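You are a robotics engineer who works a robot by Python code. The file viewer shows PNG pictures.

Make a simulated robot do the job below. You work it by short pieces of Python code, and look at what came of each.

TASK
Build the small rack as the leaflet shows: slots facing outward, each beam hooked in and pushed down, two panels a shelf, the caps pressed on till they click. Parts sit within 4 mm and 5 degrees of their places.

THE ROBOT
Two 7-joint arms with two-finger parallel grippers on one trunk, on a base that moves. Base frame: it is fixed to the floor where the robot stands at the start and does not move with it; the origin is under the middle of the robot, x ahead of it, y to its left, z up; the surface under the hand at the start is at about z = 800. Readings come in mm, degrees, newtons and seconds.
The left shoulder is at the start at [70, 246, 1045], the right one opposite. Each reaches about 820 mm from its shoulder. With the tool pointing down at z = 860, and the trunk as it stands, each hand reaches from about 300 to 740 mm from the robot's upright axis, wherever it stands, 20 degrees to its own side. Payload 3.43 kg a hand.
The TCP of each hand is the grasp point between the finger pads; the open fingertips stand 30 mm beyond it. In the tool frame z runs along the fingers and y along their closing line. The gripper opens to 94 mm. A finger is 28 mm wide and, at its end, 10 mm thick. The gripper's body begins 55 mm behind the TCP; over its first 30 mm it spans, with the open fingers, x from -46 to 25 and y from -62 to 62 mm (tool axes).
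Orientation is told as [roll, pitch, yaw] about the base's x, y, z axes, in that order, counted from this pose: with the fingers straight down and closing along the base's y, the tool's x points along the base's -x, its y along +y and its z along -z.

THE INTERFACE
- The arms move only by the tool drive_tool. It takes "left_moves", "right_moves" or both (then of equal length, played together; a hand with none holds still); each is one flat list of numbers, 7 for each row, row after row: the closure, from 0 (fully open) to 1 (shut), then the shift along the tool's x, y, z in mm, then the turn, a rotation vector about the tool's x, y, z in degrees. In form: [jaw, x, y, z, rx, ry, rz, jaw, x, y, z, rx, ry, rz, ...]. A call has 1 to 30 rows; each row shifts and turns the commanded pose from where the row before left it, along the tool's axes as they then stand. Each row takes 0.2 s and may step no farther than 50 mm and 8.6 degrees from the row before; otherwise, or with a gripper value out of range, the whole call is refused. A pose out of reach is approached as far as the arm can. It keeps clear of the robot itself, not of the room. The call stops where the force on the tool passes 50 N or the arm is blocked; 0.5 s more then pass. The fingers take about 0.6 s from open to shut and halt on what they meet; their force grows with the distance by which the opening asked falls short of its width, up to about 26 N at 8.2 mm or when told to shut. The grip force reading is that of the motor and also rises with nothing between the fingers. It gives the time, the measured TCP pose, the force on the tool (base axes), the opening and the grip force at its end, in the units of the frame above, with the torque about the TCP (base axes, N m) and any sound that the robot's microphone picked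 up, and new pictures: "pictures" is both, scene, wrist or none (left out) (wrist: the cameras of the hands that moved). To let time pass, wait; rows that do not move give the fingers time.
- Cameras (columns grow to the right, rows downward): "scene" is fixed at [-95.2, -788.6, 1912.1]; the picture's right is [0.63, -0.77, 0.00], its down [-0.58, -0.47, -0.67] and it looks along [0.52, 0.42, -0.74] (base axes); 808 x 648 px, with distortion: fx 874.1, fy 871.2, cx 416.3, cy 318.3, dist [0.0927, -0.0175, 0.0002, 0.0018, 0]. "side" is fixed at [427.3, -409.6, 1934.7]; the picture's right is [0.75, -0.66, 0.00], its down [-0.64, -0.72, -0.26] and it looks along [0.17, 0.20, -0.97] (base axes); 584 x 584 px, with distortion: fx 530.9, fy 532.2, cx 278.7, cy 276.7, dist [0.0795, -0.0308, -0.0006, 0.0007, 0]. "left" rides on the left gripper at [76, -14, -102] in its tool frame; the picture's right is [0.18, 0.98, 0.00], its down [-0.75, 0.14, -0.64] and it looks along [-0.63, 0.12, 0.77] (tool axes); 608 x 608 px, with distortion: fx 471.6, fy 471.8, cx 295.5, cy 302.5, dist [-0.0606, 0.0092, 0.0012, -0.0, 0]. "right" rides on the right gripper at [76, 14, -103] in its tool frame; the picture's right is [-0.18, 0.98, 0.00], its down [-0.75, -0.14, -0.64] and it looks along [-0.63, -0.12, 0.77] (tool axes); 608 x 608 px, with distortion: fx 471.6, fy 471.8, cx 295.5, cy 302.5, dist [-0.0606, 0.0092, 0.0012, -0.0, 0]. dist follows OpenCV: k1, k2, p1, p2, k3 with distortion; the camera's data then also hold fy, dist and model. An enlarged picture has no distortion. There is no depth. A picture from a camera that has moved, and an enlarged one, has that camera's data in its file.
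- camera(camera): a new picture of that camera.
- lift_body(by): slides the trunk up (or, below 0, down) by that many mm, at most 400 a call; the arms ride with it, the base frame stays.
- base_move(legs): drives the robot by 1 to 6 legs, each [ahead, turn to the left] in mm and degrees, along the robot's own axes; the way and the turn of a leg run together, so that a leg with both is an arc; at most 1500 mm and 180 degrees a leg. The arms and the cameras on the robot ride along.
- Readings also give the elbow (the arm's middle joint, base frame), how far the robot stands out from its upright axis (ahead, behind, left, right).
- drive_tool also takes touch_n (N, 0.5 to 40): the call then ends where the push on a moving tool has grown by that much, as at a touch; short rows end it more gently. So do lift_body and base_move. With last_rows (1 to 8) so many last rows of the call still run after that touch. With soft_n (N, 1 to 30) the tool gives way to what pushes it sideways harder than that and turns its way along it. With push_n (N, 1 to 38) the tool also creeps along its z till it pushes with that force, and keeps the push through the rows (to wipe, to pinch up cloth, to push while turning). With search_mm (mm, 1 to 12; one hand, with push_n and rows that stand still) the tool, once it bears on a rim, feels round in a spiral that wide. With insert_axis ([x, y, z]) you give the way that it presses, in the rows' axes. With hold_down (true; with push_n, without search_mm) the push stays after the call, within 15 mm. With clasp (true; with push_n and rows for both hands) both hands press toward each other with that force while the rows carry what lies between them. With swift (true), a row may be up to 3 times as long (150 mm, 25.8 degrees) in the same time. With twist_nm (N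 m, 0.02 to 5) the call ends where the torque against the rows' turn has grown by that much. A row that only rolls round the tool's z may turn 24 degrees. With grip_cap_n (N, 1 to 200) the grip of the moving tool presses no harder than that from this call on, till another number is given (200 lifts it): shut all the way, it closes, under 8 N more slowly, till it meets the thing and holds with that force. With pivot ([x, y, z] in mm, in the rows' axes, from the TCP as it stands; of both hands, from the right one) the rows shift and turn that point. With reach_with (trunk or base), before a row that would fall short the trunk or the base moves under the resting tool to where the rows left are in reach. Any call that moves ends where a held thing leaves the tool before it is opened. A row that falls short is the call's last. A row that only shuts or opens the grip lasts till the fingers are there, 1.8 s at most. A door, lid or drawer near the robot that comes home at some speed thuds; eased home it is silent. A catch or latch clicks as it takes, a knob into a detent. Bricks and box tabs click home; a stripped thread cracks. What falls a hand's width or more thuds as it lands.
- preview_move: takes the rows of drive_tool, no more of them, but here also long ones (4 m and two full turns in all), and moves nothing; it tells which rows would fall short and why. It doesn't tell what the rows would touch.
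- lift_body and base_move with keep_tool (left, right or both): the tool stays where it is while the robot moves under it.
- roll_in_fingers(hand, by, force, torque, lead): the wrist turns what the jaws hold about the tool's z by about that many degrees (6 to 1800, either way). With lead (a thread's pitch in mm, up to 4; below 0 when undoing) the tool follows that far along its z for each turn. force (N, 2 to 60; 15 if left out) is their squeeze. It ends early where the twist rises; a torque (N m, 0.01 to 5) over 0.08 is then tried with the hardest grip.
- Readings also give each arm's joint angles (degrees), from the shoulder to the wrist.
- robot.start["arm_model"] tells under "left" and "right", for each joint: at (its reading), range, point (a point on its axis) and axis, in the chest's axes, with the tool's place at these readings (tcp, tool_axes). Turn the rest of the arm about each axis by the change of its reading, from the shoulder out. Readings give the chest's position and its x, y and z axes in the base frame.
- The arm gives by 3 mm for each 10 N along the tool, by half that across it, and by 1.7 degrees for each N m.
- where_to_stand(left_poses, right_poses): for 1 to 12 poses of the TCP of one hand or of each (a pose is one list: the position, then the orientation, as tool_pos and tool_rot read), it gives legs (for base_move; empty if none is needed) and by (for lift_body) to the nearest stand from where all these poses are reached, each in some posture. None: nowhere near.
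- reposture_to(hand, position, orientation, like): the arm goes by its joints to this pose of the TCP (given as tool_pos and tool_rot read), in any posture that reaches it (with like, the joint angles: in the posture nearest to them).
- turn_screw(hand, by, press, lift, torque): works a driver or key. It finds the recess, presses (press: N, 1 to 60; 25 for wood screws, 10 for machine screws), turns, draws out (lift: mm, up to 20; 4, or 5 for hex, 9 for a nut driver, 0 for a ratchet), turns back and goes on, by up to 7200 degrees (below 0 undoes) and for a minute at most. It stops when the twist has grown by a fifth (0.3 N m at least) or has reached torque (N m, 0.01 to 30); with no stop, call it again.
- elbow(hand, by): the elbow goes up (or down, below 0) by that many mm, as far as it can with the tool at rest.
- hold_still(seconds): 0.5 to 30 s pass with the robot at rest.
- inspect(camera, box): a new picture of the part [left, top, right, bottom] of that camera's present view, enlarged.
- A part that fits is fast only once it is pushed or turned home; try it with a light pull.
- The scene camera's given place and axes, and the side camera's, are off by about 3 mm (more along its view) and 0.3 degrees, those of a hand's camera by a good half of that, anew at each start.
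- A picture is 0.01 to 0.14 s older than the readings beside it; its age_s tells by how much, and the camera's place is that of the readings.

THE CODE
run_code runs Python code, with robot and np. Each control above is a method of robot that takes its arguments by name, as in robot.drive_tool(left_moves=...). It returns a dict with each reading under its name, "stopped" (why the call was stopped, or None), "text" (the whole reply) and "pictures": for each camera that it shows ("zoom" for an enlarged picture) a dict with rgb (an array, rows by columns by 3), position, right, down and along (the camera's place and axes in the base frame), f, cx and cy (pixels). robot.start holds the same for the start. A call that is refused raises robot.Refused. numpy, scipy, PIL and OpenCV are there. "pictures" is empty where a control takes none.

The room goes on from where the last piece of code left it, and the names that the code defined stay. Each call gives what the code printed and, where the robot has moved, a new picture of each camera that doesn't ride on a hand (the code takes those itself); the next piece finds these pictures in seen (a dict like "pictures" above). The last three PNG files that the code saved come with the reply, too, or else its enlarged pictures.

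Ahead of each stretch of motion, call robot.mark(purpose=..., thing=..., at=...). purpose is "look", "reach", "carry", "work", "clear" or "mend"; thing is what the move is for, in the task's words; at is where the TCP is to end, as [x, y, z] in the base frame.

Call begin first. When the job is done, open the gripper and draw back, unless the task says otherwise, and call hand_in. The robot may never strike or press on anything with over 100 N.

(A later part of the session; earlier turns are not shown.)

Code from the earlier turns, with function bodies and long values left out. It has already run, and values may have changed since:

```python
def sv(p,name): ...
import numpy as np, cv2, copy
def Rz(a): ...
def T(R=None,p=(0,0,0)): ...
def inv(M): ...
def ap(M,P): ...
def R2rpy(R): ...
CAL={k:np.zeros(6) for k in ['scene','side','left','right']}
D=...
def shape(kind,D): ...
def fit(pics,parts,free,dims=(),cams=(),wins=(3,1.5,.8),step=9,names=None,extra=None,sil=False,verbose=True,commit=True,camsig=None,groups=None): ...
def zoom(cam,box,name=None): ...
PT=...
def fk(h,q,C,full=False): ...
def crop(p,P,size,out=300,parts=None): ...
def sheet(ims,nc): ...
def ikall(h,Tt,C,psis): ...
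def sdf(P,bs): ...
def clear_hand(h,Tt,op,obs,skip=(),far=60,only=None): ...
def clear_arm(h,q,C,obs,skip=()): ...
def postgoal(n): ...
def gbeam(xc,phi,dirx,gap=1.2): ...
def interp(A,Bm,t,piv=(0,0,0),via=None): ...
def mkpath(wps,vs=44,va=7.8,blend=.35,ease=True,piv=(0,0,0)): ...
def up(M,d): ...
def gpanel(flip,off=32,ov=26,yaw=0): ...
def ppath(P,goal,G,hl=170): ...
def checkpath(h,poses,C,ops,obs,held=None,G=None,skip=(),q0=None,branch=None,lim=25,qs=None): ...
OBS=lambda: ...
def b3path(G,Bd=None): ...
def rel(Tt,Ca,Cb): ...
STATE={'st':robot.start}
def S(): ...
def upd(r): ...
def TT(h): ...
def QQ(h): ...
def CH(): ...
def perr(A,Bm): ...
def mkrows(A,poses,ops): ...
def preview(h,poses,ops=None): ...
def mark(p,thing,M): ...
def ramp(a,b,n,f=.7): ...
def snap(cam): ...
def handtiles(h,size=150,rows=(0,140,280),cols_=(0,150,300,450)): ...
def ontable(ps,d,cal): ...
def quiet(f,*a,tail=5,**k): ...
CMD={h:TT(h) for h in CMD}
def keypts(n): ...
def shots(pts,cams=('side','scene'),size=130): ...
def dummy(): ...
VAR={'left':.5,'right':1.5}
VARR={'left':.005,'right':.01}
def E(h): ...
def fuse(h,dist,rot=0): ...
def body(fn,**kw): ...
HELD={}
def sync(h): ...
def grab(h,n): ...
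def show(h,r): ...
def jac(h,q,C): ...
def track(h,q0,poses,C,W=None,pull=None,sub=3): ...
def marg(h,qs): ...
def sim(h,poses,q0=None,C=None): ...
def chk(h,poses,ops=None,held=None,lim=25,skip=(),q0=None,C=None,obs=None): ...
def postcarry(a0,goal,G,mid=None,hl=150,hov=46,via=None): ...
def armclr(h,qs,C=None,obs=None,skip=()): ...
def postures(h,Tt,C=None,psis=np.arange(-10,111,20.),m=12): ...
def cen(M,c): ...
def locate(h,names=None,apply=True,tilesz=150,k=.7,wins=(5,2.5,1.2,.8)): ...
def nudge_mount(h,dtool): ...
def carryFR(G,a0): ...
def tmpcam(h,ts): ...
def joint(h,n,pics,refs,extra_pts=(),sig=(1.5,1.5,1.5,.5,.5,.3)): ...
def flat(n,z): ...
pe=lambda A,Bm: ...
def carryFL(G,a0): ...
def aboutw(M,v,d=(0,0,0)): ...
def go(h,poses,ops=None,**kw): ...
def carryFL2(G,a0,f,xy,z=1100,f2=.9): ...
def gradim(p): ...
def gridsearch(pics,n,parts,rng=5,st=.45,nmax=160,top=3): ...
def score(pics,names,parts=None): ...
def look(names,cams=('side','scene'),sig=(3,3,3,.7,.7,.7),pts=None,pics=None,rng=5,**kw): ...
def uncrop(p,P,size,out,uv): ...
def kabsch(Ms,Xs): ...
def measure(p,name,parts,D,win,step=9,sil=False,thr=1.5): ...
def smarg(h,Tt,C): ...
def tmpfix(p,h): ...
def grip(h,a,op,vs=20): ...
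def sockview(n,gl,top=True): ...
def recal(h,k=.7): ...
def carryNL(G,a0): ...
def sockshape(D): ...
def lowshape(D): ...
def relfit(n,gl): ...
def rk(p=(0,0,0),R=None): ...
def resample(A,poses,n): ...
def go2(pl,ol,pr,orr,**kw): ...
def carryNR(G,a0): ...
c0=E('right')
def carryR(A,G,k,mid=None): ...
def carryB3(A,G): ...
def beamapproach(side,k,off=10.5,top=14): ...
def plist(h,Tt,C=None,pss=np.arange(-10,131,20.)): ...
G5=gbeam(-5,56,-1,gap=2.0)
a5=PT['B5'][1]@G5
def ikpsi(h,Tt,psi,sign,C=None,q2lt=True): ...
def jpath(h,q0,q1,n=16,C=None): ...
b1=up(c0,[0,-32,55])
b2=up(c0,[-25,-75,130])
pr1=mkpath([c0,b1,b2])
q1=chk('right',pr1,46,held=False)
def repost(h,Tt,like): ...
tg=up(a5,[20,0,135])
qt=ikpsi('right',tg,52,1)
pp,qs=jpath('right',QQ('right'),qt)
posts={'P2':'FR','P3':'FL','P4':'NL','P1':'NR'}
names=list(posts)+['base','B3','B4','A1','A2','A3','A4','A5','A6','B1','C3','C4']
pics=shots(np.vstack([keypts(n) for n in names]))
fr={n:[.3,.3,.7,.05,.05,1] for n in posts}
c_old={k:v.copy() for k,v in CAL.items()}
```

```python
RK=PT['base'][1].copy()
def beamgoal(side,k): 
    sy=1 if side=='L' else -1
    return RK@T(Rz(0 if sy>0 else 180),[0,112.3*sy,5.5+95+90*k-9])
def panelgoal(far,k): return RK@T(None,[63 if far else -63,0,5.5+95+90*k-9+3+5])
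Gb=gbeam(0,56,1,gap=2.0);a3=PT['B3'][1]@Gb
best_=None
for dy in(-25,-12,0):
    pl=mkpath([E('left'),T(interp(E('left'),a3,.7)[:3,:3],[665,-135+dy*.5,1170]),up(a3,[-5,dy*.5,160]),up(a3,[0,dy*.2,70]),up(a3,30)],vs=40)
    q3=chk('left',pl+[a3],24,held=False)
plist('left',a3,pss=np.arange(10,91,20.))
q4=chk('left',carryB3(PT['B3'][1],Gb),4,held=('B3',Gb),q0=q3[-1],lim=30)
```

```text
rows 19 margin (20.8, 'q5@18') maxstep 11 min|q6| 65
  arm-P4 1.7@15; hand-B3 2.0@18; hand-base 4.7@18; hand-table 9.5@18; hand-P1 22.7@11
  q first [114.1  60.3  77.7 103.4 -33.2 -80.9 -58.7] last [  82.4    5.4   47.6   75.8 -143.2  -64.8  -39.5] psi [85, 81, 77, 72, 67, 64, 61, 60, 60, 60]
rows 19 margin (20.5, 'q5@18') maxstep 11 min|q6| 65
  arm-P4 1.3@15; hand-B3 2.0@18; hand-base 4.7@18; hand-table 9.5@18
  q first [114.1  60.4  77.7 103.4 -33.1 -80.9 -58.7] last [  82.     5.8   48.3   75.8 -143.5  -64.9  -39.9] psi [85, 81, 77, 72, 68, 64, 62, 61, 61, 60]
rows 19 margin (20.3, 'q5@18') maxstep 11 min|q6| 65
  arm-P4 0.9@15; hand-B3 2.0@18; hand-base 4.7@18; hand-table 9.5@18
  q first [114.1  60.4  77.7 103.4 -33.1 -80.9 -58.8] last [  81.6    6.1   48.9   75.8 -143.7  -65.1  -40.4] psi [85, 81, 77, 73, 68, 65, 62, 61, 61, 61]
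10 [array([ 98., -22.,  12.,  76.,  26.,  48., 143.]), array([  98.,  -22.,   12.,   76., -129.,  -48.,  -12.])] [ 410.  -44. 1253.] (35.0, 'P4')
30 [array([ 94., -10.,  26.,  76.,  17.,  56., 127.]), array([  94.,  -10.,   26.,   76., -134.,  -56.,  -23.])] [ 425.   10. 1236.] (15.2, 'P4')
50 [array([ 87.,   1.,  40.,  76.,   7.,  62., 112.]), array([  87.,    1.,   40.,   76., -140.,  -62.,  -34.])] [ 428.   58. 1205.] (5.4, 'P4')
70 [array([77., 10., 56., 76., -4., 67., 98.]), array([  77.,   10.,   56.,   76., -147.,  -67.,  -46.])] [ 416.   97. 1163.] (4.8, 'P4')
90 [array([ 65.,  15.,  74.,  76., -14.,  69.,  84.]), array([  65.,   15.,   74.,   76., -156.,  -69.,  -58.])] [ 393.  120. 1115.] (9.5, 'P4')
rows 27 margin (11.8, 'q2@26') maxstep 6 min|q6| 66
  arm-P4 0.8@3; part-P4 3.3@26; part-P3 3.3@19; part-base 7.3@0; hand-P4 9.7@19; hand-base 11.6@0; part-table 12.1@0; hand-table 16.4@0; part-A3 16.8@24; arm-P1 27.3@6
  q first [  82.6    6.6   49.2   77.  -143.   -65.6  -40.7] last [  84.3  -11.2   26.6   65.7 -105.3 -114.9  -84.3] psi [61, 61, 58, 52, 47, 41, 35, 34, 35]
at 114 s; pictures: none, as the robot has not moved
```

```python
def carryB3(A,G):
    hi,md,pre=beamapproach('L',0)
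    W=[A,up(A,[-22,0,60]),T(interp(A,hi,.25)[:3,:3],ap(RK,[-25,22,275])),T(interp(A,hi,.6)[:3,:3],ap(RK,[-12,62,372])),up(hi,[0,0,22]),hi]
    return mkpath([w@G for w in W],vs=36,va=7,blend=.3,ease=([.2,.5],[.6,.3]))
def descend(side,k,G,A=None):
    hi,md,pre=beamapproach(side,k)
    return mkpath([w@G for w in [hi if A is None else A,up(hi,-17),md,pre]],vs=32,blend=.2,ease=([.25,.5],[.6,.3]))
for xc,ph in[(-8,54.5),(-14,53)]:
  Gb=gbeam(xc,ph,1,gap=2.0);a3=PT['B3'][1]@Gb
  for psi in(25,40):
    tg=up(a3,[-28,0,330]);qt=ikpsi('left',tg,psi,-1);print('==',xc,ph,psi,qt)
    pl=mkpath([tg,up(a3,[-25,0,90]),up(a3,[-10,0,30]),a3],vs=40)
    q3=chk('left',pl,24,held=False,q0=qt)
    q4=chk('left',carryB3(PT['B3'][1],Gb),4,held=('B3',Gb),q0=q3[-1],lim=20)
    q5=chk('left',descend('L',0,Gb)+[beamgoal('L',0)@Gb],4,held=('B3',Gb),q0=q4[-1],lim=20)
```

```text
== -8 54.5 25 [146.1   4.9  41.2 107.4 -93.3 -50.7 -57.7]
rows 10 margin (12.6, 'q2@9') maxstep 8 min|q6| 51
  hand-B3 2.0@9; hand-base 4.7@9; hand-table 9.5@9; arm-P4 17.9@9
  q first [144.2   3.7  40.2 107.8 -97.  -50.6 -53.7] last [  95.2  -10.4   25.2   77.7 -132.2  -55.2  -22.9] psi [25, 25, 25, 26, 27, 28, 28, 29, 29, 29]
rows 20 margin (0.1, 'q2@19') maxstep 9 min|q6| 56
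  part-base 6.9@0; hand-base 11.3@0; part-table 11.7@0; hand-P4 14.0@19; hand-table 16.1@0; arm-P4 18.9@0
  q first [  96.6  -10.1   25.6   79.5 -131.8  -55.8  -22.7] last [137.6 -22.9  21.9  98.2 -82.2 -91.  -95.2] psi [29, 28, 24, 20, 18, 15, 11, 8, 3, -1]
rows 12 margin (0.0, 'q2@11') maxstep 6 min|q6| 92
  part-P4 0.3@11; part-P3 0.3@11; hand-P4 8.3@1; arm-P1 15.3@11; part-A3 17.0@8
  q first [136.3 -22.9  21.7  97.9 -82.4 -91.8 -94.3] last [  84.7  -23.    11.9   61.5  -91.1 -107.1  -83. ] psi [0, 1, 3, 5, 7, 9, 11, 12, 13, 14, 15, 18]
== -8 54.5 40 [136.8  13.8  50.5 107.4 -96.1 -63.4 -59. ]
rows 10 margin (19.9, 'q2@9') maxstep 7 min|q6| 60
  hand-B3 2.0@9; hand-base 4.7@9; hand-table 9.5@9; arm-P4 10.9@9
  q first [135.   12.9  49.4 107.8 -99.2 -63.1 -55.9] last [  91.    -3.1   34.2   77.7 -135.6  -59.7  -29.9] psi [40, 40, 40, 40, 41, 41, 42, 42, 42, 42]
rows 20 margin (10.2, 'q2@19') maxstep 8 min|q6| 60
  part-base 6.9@0; hand-base 11.3@0; part-table 11.7@0; arm-P4 11.8@0; hand-P4 14.0@19; hand-table 16.1@0
  q first [  92.2   -2.6   34.5   79.5 -135.1  -60.4  -29.8] last [ 132.6  -12.8   28.6   98.2  -86.3 -102.9  -94. ] psi [42, 42, 39, 36, 32, 29, 25, 21, 17, 13]
rows 12 margin (0.3, 'q2@11') maxstep 6 min|q6| 103
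  part-P4 0.3@11; part-P3 0.3@11; hand-P4 8.3@1; arm-P1 15.3@11; part-A3 17.0@8
  q first [ 131.6  -13.3   28.2   97.9  -86.3 -103.   -93.2] last [  84.6  -22.7   12.4   61.5  -91.5 -107.4  -83. ] psi [13, 13, 12, 12, 12, 12, 13, 13, 14, 15, 15, 18]
== -14 53 25 [146.8   5.2  41.5 107.8 -90.6 -50.4 -59.9]
rows 10 margin (12.6, 'q2@9') maxstep 8 min|q6| 50
  hand-B3 2.0@9; hand-base 4.7@9; hand-table 9.5@9; arm-P4 19.1@9
  q first [145.    4.   40.5 108.2 -94.3 -50.  -55.9] last [  96.2  -10.4   25.3   79.  -131.1  -54.2  -23.8] psi [25, 24, 25, 25, 26, 27, 28, 29, 29, 29]
rows 20 margin (0.1, 'q2@18') maxstep 9 min|q6| 55
  part-base 6.9@0; hand-base 11.3@0; part-table 11.7@0; hand-P4 13.8@19; hand-table 16.1@0
  q first [  97.6  -10.1   25.7   80.8 -130.6  -54.7  -23.5] last [137.6 -22.9  22.6  98.1 -79.9 -93.  -94.9] psi [29, 28, 24, 20, 17, 14, 11, 7, 3, -1]
rows 12 margin (0.0, 'q2@11') maxstep 6 min|q6| 94
  part-P4 0.3@11; part-P3 0.3@11; hand-P4 7.9@1; arm-P1 12.3@11; part-A3 17.0@8
  q first [136.3 -22.9  22.5  97.8 -80.1 -93.8 -94. ] last [  84.5  -23.    12.8   61.3  -89.3 -109.1  -82.5] psi [0, 1, 4, 6, 8, 10, 12, 13, 14, 15, 16, 19]
== -14 53 40 [137.4  14.1  50.9 107.8 -93.6 -63.3 -60.5]
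rows 10 margin (20.2, 'q2@9') maxstep 7 min|q6| 59
  hand-B3 2.0@9; hand-base 4.7@9; hand-table 9.5@9; arm-P4 12.0@9
  q first [135.6  13.2  49.7 108.2 -96.9 -62.9 -57.4] last [  91.9   -2.8   34.3   79.  -134.3  -59.1  -30.9] psi [40, 40, 40, 40, 41, 41, 42, 42, 42, 42]
rows 20 margin (9.3, 'q2@19') maxstep 7 min|q6| 60
  part-base 6.9@0; hand-base 11.3@0; part-table 11.7@0; arm-P4 13.0@0; hand-P4 13.8@19; hand-table 16.1@0
  q first [  93.1   -2.4   34.7   80.8 -133.7  -59.8  -30.7] last [ 132.9  -13.7   28.8   98.1  -83.6 -104.1  -93.4] psi [42, 42, 39, 35, 32, 28, 25, 21, 16, 13]
rows 12 margin (0.0, 'q2@11') maxstep 6 min|q6| 104
  part-P4 0.3@11; part-P3 0.3@11; hand-P4 7.9@1; arm-P1 12.3@11; part-A3 17.0@8
  q first [ 131.9  -14.2   28.3   97.8  -83.6 -104.2  -92.6] last [  84.4  -23.    12.8   61.3  -89.3 -109.1  -82.5] psi [12, 12, 12, 11, 11, 12, 12, 13, 14, 15, 16, 19]
at 114 s; pictures: none, as the robot has not moved
```

```python
Gb=gbeam(-8,54.5,1,gap=2.0);a3=PT['B3'][1]@Gb
tg=up(a3,[-28,0,335]);qt=ikpsi('left',tg,35,-1)
pp,qs=jpath('left',QQ('left'),qt);checkpath('left',pp,CH(),46,OBS(),qs=qs,lim=60);print(np.array([p[:3,3] for p in pp[1::3]]).round())
```

```text
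hand-P4 9.1@3
  q first [115.7  59.5  75.8 103.8 -34.5 -80.2 -58.3] last [140.6  11.2  47.5 107.3 -94.3 -59.2 -59.3] psi [84, 79, 73, 67, 60, 53, 46, 39]
[[ 591.   -5. 1183.]
 [ 609.  -38. 1173.]
 [ 625.  -67. 1171.]
 [ 639.  -93. 1173.]
 [ 651. -119. 1180.]]
at 114 s; pictures: none, as the robot has not moved
```

```python
for dz,dx in[(385,-28),(385,0),(400,10)]:
    tg=up(a3,[dx,0,dz]);qt=ikpsi('left',tg,38,-1)
    pp,qs=jpath('left',QQ('left'),qt);checkpath('left',pp,CH(),46,OBS(),qs=qs,lim=60)
    pl=mkpath([tg,up(a3,[-28,0,250]),up(a3,[-25,0,90]),up(a3,[-10,0,30])],vs=42);q3=chk('left',pl+[a3],24,held=False,q0=qt)
```

```text
hand-P4 22.8@3
  q first [115.8  59.7  76.1 103.7 -34.  -80.4 -58.8] last [143.   14.6  51.9 105.  -86.5 -62.6 -67.7] psi [84, 79, 74, 69, 62, 56, 49, 42]
rows 12 margin (18.5, 'q2@11') maxstep 7 min|q6| 59
  hand-B3 2.0@11; hand-base 4.7@11; hand-table 9.5@11; arm-P4 12.3@11
  q first [141.7  13.8  50.7 106.  -89.6 -61.9 -64.6] last [  91.9   -4.5   32.3   77.7 -134.9  -58.9  -28.5] psi [38, 37, 37, 37, 37, 38, 38, 39, 39, 39, 39, 39]
  hand-P4 21.9@3
  q first [115.7  59.6  76.  103.3 -34.  -80.2 -59.1] last [140.4  12.6  50.7  98.8 -86.3 -60.  -71.9] psi [84, 79, 74, 69, 62, 56, 49, 42]
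rows 12 margin (17.9, 'q2@11') maxstep 7 min|q6| 59
  hand-B3 2.0@11; hand-base 4.7@11; hand-table 9.5@11; arm-P4 12.7@11
  q first [139.7  12.1  49.6 100.7 -89.3 -59.3 -68.4] last [  92.3   -5.1   31.6   77.7 -134.6  -58.5  -27.9] psi [37, 36, 36, 36, 36, 36, 37, 38, 38, 38, 38, 38]
  hand-P4 25.3@2
  q first [115.7  59.5  76.  103.1 -33.8 -80.2 -59.3] last [140.6  12.1  51.   95.5 -83.5 -59.6 -75.9] psi [84, 79, 74, 69, 62, 56, 49, 42]
rows 12 margin (17.4, 'q2@11') maxstep 8 min|q6| 58
  hand-B3 2.0@11; hand-base 4.7@11; hand-table 9.5@11; arm-P4 13.0@11
  q first [140.1  11.8  49.8  97.9 -86.6 -58.8 -72.1] last [  92.6   -5.6   31.    77.7 -134.4  -58.2  -27.5] psi [37, 36, 35, 35, 35, 35, 36, 37, 37, 37, 37, 37]
at 114 s; pictures: none, as the robot has not moved
```

```python
tg=up(a3,[-15,0,392]);qt=ikpsi('left',tg,37,-1);mark('reach','beam for the lowest left slots',a3)
r=repost('left',tg,qt)
pl=mkpath([E('left'),up(a3,[-28,0,250]),up(a3,[-25,0,90]),up(a3,[-12,0,30])],vs=42);q3=chk('left',pl+[a3],24,held=False)
if not r['stopped'] and armclr('left',q3,skip=['B3'])[0]>9 and preview('left',pl+[a3]):
    r=go('left',pl,ramp(46,22,len(pl)));print(clear_arm('left',QQ('left'),CH(),OBS())[:2])
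    Tm=locate('left',names=['B3','base','P2','P3','A3','A2','A5']);sv(STATE['hand'],'a.png')
```

```text
t 115.5 left stop: None pos [ 670.7 -135.2 1242.7] F [ 0.4 -0.2  0.4] M [0.   0.01 0.  ] op 45.6 grip 0.0 q [145.  12.  49. 102. -84. -58. -71.] psi 34
   err [ 0.5 -0.5  0.1] [ 0.06  0.   -0.06]
rows 12 margin (16.1, 'q2@11') maxstep 8 min|q6| 56
  hand-B3 2.0@11; hand-base 4.7@11; hand-table 9.5@11; arm-P4 14.3@11
  q first [143.9  11.   47.6 103.2 -87.3 -57.2 -67.6] last [  93.4   -6.9   29.2   77.6 -133.8  -57.3  -26.1] psi [33, 32, 32, 32, 32, 33, 33, 34, 35, 35, 35, 35]
preview: every row is in reach
t 118.4 left stop: None pos [ 670.9 -133.8  881.1] F [ 0.4 -0.2  0.1] M [-0.02  0.03  0.  ] op 21.7 grip 0.1 q [  99.   -5.   31.   86. -132.  -61.  -25.] psi 36
   err [-2.3  0.9  0.5] [ 0.29  0.11 -0.14]
[(20.3, 'P4'), (46.8, 'P1')]
B3:969/0.11 base:396/0.07
seen-tracked [-1.24  0.95  1.73] [ 0.01  0.2  -0.09] seen-read [0.25 0.33 1.39] [-0.19  0.12  0.01]
at 118 s; pictures: scene, side, z.png, a.png
```

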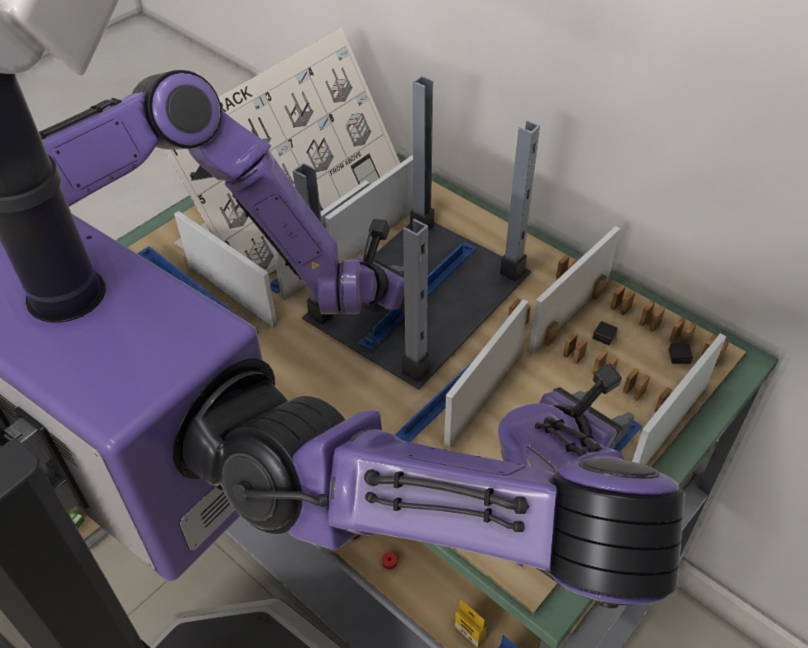

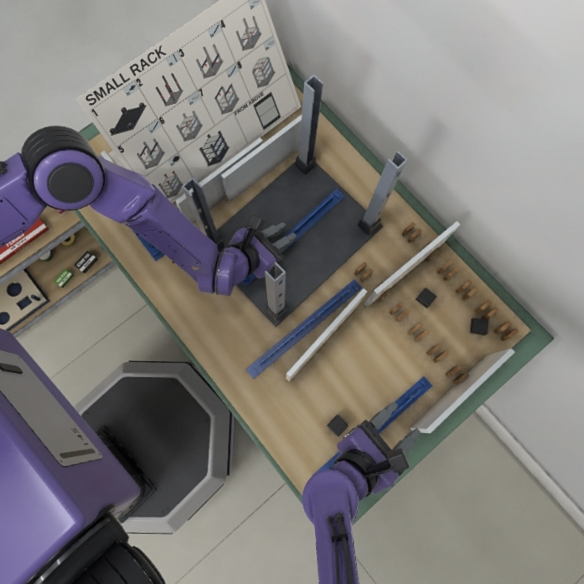

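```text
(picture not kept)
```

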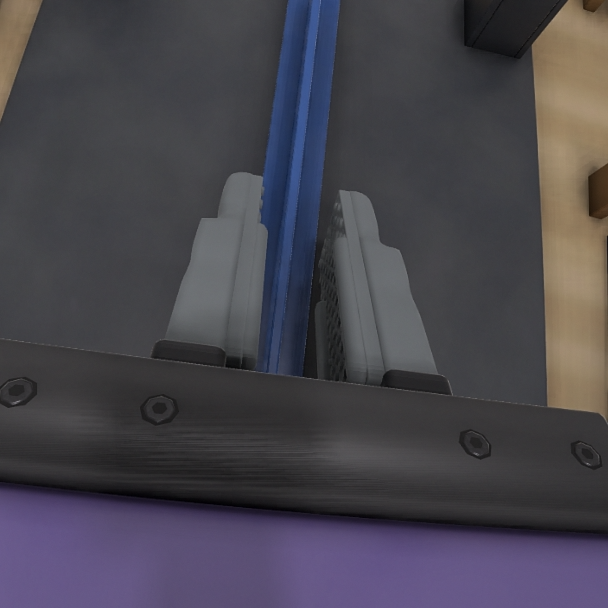

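```python
Gb=gbeam(-8,54.5,1,gap=1.2);a3=PT['B3'][1]@Gb
r=grip('left',a3,22)
def beamview(n,cams=('side','scene'),size=60,out=450):
    ims=[]
    for x in(-140,140):
        P=ap(PT[n][1],[x,-3,0])
        for p in shots([P],cams,60):ims.append(crop(p,P,size,out,PT))
    sv(sheet(ims,4),'a.png')
if 2.5<S()['left_opening']<4.5:
    grab('left','B3');G=HELD['left'][1];p3=carryB3(PT['B3'][1],G);q4=chk('left',p3,lim=20);mark('carry','beam for the lowest left slots',beamgoal('L',0)@G)
    if preview('left',p3):
        r=go('left',p3)
        if not r['bad']: pics=look('B3',sig=(3,3,3,.7,.5,1));print(pe(PT['B3'][1],beamapproach('L',0)[0]));beamview('B3')
```

```text
t 120.1 left stop: None pos [ 685.3 -135.6  848. ] F [-0.4 -0.2  0.4] M [-0.01 -0.01 -0.01] op 7.6 grip 26.1 q [  93.   -7.   29.   77. -135.  -57.  -26.] psi 35
   err [ 0.1 -0.9 -1.8] [-0.22 -0.31 -0.17]
at 120 s; pictures: scene, side
```

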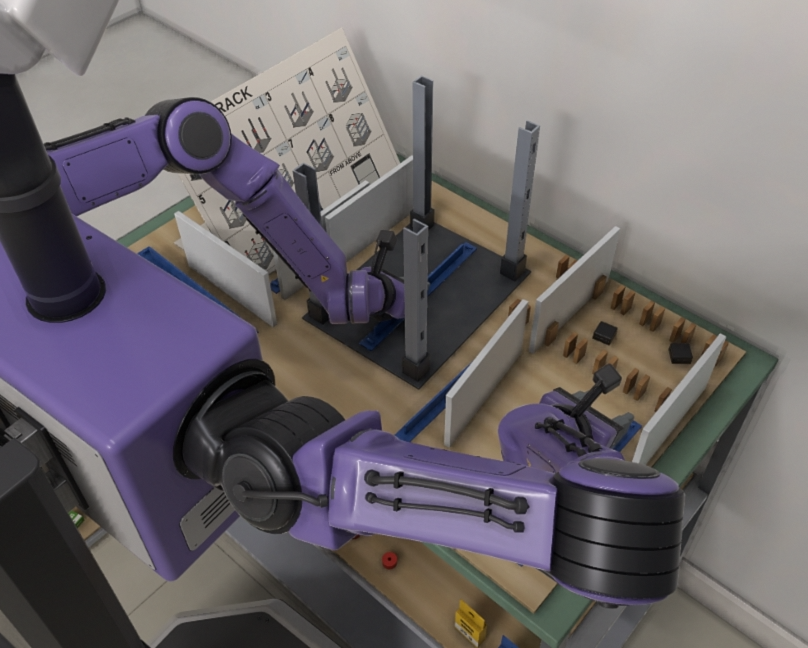

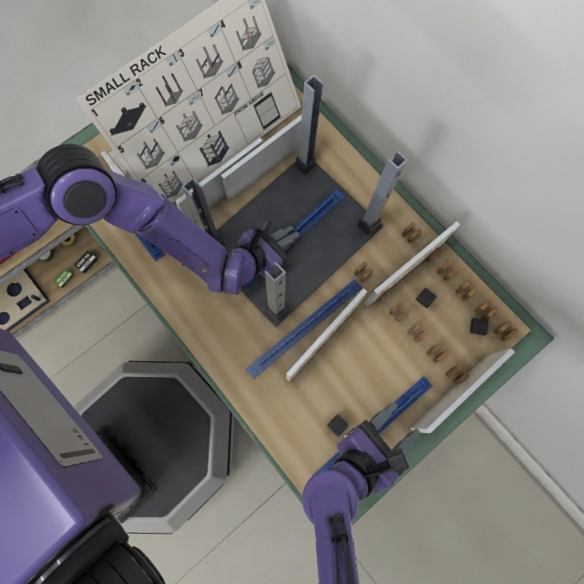

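```python
za=zoom('left',[190,140,420,390],'a.png');P=E('left')[:3,3]
sv(sheet([crop(p,P,90,700,None) for p in shots([P],size=80)],2),'b.png')
```

```text
at 120 s; pictures: a.png, b.png
```

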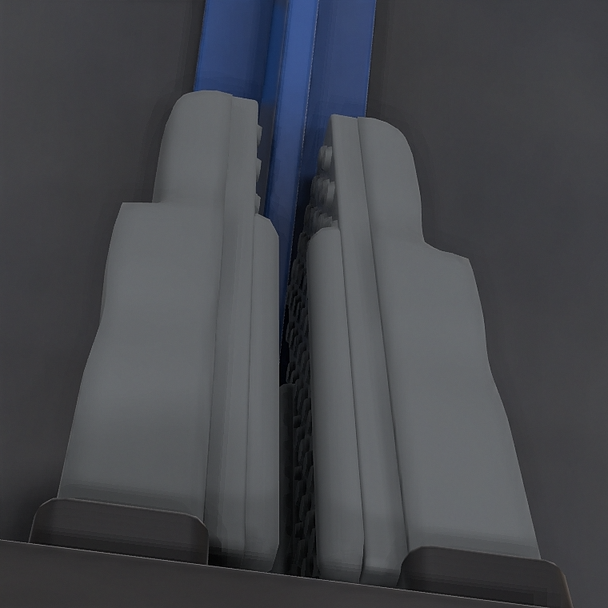

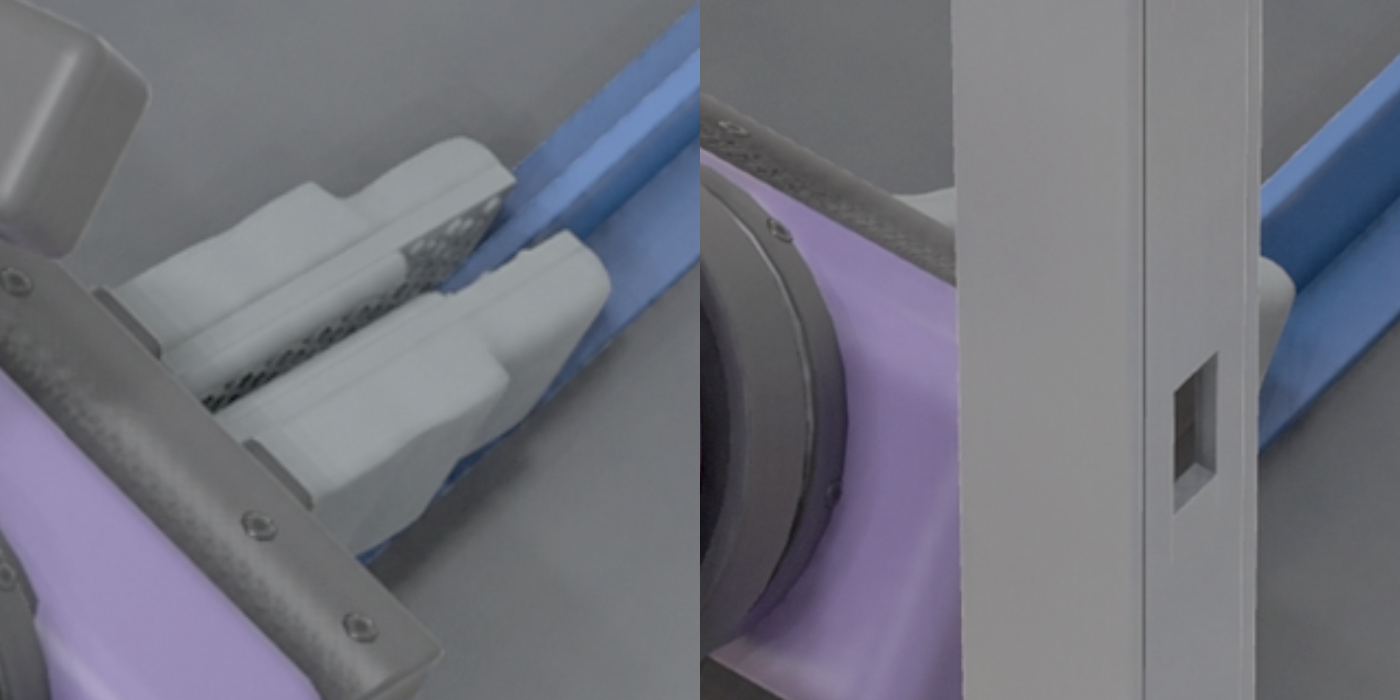

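```python
ob=OBS();ob={k:v for k,v in ob.items() if k not in('B3',)};ob['opp']=('beam',beamgoal('R',0))
for ph in(52,54,56,58,60):
    gap=22.1-(22.5*np.cos(np.radians(ph))+1.6);s='%d gap %.1f: '%(ph,gap)
    for xc in(-15,-5,5):
        G=gbeam(xc,ph,1,gap);v=[]
        for off in(0,12):
            M=up(beamgoal('L',0),RK[:3,1]*off)@G;c=dict((n,d) for d,n in clear_hand('left',M,14,ob));W=np.array([ap(M,[0,0,-190]),ap(M,[0,0,-155])])
            wr=min((sdf(ap(inv(ob[n][1]),W),shape('post',D))-[50,42]).min() for n in('P1','P4'))
            v.append((c['P4'],c['opp'],wr))
        v=np.array(v).min(0);s+=' xc%+d post %.0f opp %.0f wrist %.0f |'%(xc,*v)
    print(s)
Tm=locate('left',names=['B3','base','P2','P3'],apply=False);print((inv(PT['B3'][1])@Tm@np.array([-14,0,30,1]))[:3])
```

```text
52 gap 6.6:  xc-15 post 14 opp 2 wrist 5 | xc-5 post 20 opp 2 wrist 1 | xc+5 post 27 opp 2 wrist -2 |
54 gap 7.3:  xc-15 post 11 opp 3 wrist 12 | xc-5 post 17 opp 3 wrist 7 | xc+5 post 23 opp 3 wrist 4 |
56 gap 7.9:  xc-15 post 8 opp 5 wrist 19 | xc-5 post 13 opp 5 wrist 14 | xc+5 post 19 opp 5 wrist 11 |
58 gap 8.6:  xc-15 post 4 opp 6 wrist 26 | xc-5 post 10 opp 6 wrist 21 | xc+5 post 15 opp 6 wrist 17 |
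60 gap 9.2:  xc-15 post 1 opp 8 wrist 33 | xc-5 post 6 opp 8 wrist 28 | xc+5 post 11 opp 8 wrist 24 |
B3:721/0.16 base:271/0.06
seen-tracked [-1.45 -0.68  0.7 ] [-0.69 -0.12 -0.45] seen-read [-1.58  0.18  2.49] [-0.47  0.19 -0.29]
[-9.4 -1.9 -0.1]
at 120 s; pictures: z.png
```

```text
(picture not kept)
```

```python
CMD['left']=interp(CMD['left'],T(CMD['left'][:3,:3],Tm[:3,3]),.6)
Gb=gbeam(-8,56,1,gap=8.0);a3=PT['B3'][1]@Gb;mark('mend','grip on the beam',a3)
r=go('left',[E('left'),interp(E('left'),a3,.6),a3,a3],[14,14,14,0])
Tm=locate('left',names=['B3','base','P2','P3'],apply=False);print((inv(PT['B3'][1])@Tm@np.array([-14,0,30,1]))[:3])
za=zoom('left',[190,140,420,390],'a.png')
```

```text
t 121.9 left stop: None pos [ 687.  -136.3  854.4] F [0.3 1.  0.1] M [ 0.02  0.02 -0.02] op 3.4 grip 26.2 q [  93.   -7.   29.   78. -135.  -59.  -24.] psi 35
   err [ 2.6 -1.5 -1.8] [ 0.06 -0.2   0.24]
B3:713/0.16 base:320/0.07
seen-tracked [ 2.29 -0.74  1.3 ] [-0.33 -0.05  0.09] seen-read [-0.29  0.79  3.05] [-0.39  0.14 -0.15]
[-5.7 -9.3  0. ]
at 122 s; pictures: scene, side, z.png, a.png
```

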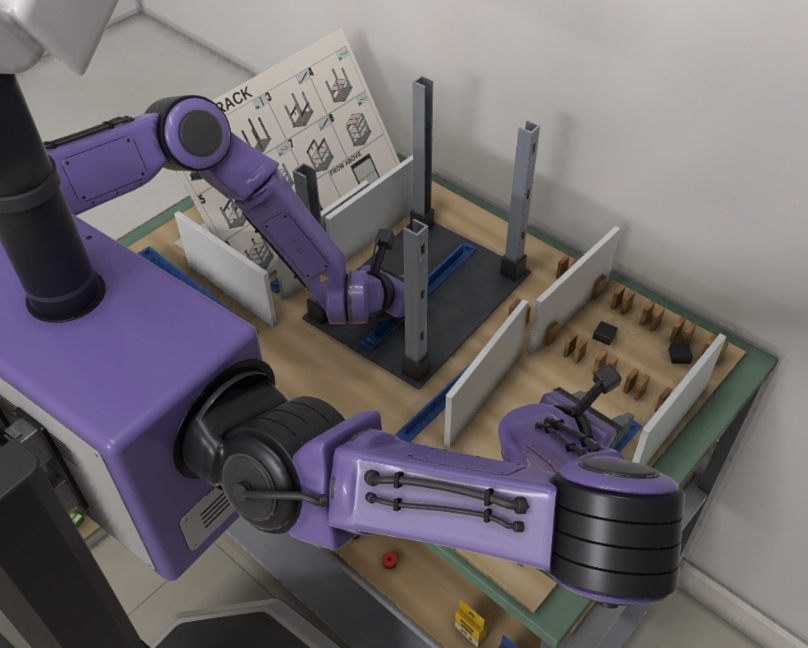

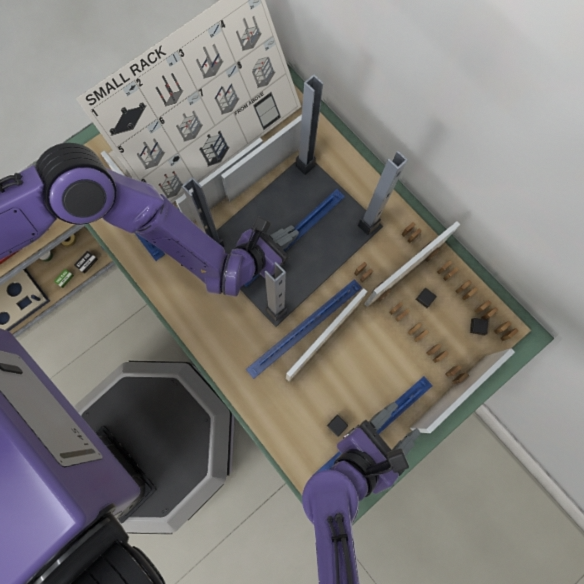

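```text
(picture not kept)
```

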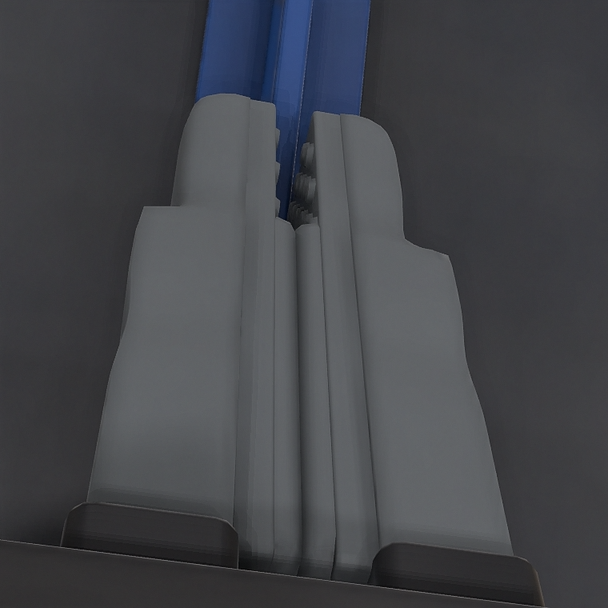

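```python
CMD['left']=interp(CMD['left'],T(CMD['left'][:3,:3],Tm[:3,3]),.7)
grab('left','B3');G=HELD['left'][1];p3=carryB3(PT['B3'][1],G);q4=chk('left',p3,lim=20);mark('carry','beam for the lowest left slots',beamgoal('L',0)@G)
if preview('left',p3):
    r=go('left',p3)
    if not r['bad']: pics=look('B3',sig=(3,3,3,1.5,.5,1.5));print(pe(PT['B3'][1],beamapproach('L',0)[0]));beamview('B3')
```

```text
rows 20 margin (4.8, 'q2@19') maxstep 9 min|q6| 60
  part-base 6.9@0; part-table 11.7@0; hand-P4 16.0@19; arm-P4 16.1@0; hand-base 18.2@0
  q first [  95.3   -6.4   29.6   80.6 -134.1  -59.8  -24.2] last [135.5 -18.2  25.1  98.6 -85.6 -95.8 -94.4] psi [35, 34, 31, 28, 24, 21, 18, 14, 9, 6]
preview: every row is in reach
t 126.5 left stop: None pos [ 681.6  -44.4 1154.4] F [ 0.7  0.4 -1.6] M [-0.05  0.02  0.02] op 3.4 grip 25.3 q [ 131.  -11.   30.   99.  -88. -104.  -93.] psi 16
   err [-0.5  0.1 -6. ] [-0.3  -0.1   0.04]
B3 moved [-1.95 -2.16 -1.02] [-1.49 -0.09  0.34] sd  [0.15 0.24 0.31 0.55 0.11 0.07]  scene:871/0.16 side:843/0.16 alts [(68.4, 0.0), (68.4, 0.1), (68.3, 0.1), (68.3, 0.1), (68.2, 0.1), (45.9, 2.4)]
[-2.11 -2.12 -2.91] [-1.6  -0.13  0.36]
at 126 s; pictures: scene, side, z.png, a.png
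```

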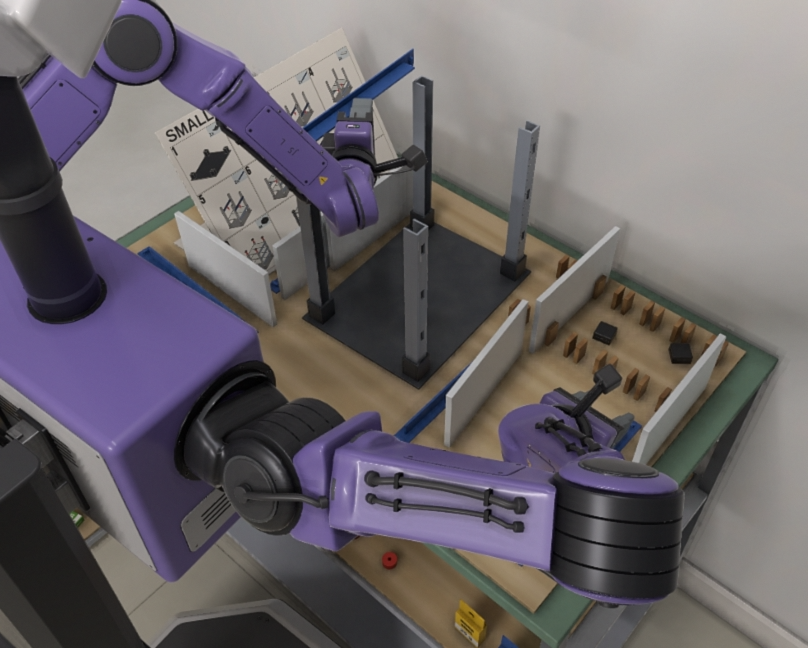

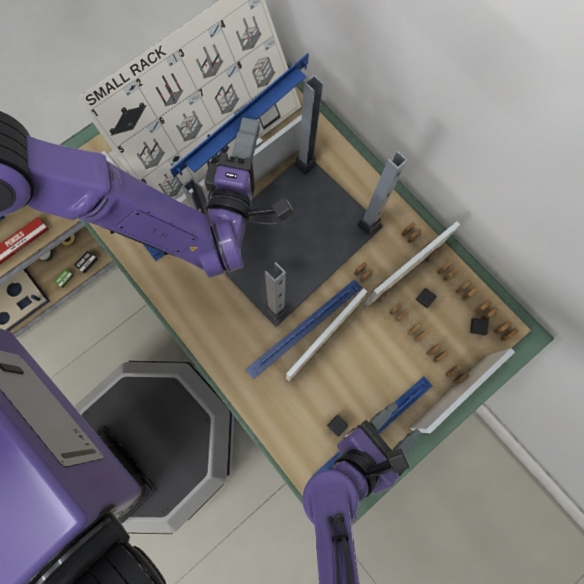

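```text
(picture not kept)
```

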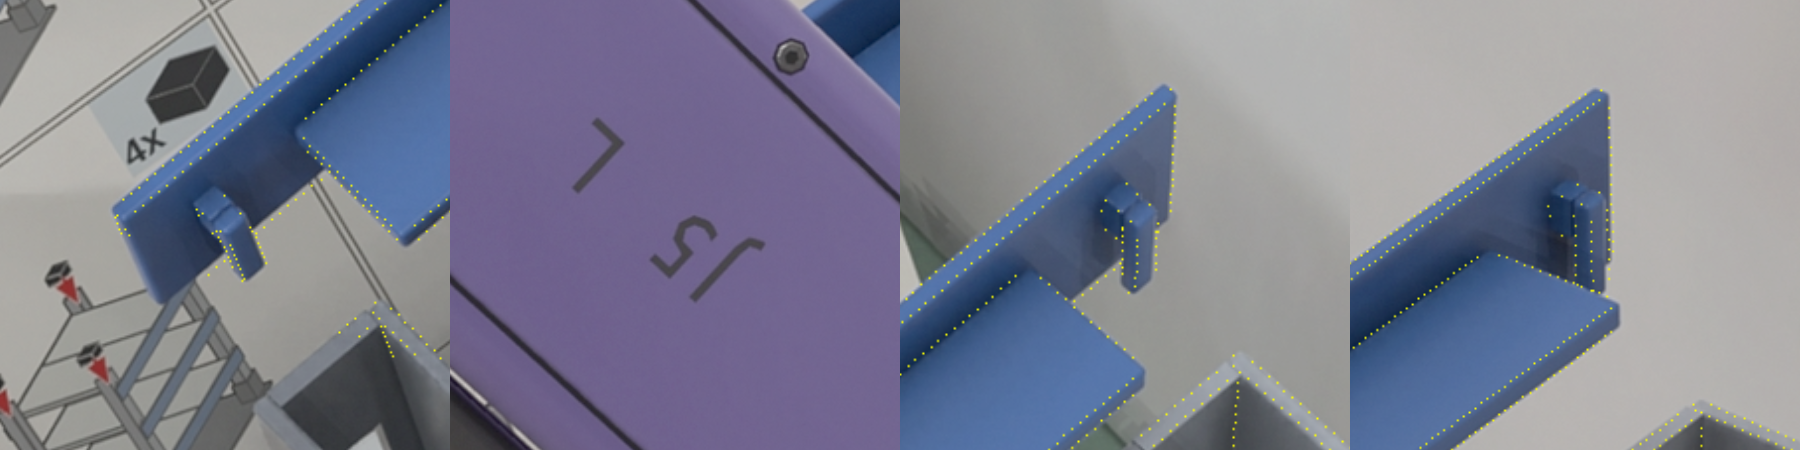

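```python
import inspect as _i
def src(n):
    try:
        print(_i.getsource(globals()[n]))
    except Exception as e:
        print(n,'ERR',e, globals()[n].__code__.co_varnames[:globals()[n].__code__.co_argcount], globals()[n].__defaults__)
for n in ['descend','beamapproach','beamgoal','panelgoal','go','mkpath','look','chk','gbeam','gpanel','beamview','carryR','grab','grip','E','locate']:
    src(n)
import os
print(os.getcwd(), os.listdir('.'))
```

```text
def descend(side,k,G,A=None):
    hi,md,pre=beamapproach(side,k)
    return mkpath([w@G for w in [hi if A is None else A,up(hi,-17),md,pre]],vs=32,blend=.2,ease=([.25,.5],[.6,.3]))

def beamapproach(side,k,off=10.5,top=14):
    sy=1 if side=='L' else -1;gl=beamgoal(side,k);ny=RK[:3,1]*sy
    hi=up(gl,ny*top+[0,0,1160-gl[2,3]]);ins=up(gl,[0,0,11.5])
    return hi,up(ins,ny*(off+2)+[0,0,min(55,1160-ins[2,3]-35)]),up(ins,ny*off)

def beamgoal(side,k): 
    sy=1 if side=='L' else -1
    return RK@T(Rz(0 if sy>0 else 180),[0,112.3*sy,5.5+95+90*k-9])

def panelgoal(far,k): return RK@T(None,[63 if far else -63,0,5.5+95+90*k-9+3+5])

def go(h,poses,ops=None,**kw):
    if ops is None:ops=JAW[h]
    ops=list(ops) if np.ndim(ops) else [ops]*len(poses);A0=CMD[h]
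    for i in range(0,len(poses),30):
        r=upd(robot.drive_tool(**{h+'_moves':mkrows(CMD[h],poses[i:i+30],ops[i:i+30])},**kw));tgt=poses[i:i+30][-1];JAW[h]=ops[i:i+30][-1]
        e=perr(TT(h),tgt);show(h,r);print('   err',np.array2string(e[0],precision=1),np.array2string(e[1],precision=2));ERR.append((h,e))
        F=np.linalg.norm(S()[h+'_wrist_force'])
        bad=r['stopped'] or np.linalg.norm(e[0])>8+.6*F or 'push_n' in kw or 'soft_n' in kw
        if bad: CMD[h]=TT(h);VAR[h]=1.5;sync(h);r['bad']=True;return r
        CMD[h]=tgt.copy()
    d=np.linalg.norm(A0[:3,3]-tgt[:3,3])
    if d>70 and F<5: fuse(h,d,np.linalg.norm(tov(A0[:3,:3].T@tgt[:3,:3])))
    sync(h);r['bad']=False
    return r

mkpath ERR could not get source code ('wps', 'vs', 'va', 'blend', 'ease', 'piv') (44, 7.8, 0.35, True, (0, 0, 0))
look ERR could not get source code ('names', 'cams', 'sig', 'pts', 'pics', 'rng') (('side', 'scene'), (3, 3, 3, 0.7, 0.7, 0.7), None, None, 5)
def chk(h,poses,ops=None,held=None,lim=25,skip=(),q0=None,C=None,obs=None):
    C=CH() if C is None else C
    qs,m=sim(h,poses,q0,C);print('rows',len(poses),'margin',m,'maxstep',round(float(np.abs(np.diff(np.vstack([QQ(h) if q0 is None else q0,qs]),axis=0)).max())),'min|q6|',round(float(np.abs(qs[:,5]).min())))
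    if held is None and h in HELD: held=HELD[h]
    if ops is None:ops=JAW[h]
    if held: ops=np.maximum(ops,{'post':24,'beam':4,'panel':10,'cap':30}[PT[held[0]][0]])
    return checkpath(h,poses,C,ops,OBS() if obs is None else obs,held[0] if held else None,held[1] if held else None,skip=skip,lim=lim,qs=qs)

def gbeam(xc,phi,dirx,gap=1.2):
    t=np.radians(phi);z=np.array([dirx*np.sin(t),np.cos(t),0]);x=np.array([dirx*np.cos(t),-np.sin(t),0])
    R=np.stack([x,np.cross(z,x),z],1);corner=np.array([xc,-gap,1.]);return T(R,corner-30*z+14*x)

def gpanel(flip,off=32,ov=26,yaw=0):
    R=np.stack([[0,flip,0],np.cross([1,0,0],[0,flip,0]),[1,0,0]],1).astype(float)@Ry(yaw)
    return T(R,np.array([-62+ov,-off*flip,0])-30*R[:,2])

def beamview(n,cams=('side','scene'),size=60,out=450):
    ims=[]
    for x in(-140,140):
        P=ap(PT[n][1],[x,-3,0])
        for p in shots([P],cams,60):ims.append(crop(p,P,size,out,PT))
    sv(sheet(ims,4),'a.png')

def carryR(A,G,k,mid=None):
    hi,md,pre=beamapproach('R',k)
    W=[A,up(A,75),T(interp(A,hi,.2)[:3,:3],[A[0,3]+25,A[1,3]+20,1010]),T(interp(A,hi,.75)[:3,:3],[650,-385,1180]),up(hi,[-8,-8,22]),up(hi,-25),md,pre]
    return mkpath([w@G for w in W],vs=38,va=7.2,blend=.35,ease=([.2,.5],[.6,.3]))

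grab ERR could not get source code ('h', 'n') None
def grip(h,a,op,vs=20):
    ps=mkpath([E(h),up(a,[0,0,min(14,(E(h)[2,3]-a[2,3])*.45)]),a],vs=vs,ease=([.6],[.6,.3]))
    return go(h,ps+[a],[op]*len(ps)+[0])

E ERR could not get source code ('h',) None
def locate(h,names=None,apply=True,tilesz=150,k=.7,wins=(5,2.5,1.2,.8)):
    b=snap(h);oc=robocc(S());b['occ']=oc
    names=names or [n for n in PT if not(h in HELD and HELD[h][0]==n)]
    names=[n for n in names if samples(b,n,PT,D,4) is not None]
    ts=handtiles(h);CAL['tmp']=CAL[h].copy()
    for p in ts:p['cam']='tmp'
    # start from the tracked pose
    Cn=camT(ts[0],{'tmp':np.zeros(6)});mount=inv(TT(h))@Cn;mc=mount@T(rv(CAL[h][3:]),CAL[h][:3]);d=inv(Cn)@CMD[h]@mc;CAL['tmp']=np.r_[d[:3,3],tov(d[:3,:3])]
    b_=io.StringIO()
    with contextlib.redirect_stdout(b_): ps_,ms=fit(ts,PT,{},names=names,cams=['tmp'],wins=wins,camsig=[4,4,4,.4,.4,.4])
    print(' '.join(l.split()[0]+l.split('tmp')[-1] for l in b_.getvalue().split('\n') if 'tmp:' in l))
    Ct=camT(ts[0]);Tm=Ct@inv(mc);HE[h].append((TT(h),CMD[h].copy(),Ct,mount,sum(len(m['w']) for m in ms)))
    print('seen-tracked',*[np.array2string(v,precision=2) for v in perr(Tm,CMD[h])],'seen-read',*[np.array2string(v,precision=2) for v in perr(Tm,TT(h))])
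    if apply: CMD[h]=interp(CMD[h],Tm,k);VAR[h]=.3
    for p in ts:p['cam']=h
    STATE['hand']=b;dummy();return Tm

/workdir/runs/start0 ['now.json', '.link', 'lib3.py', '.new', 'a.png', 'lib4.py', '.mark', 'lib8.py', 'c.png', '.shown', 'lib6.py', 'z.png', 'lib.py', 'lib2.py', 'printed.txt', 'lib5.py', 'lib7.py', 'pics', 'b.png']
at 126 s; pictures: none, as the robot has not moved
```

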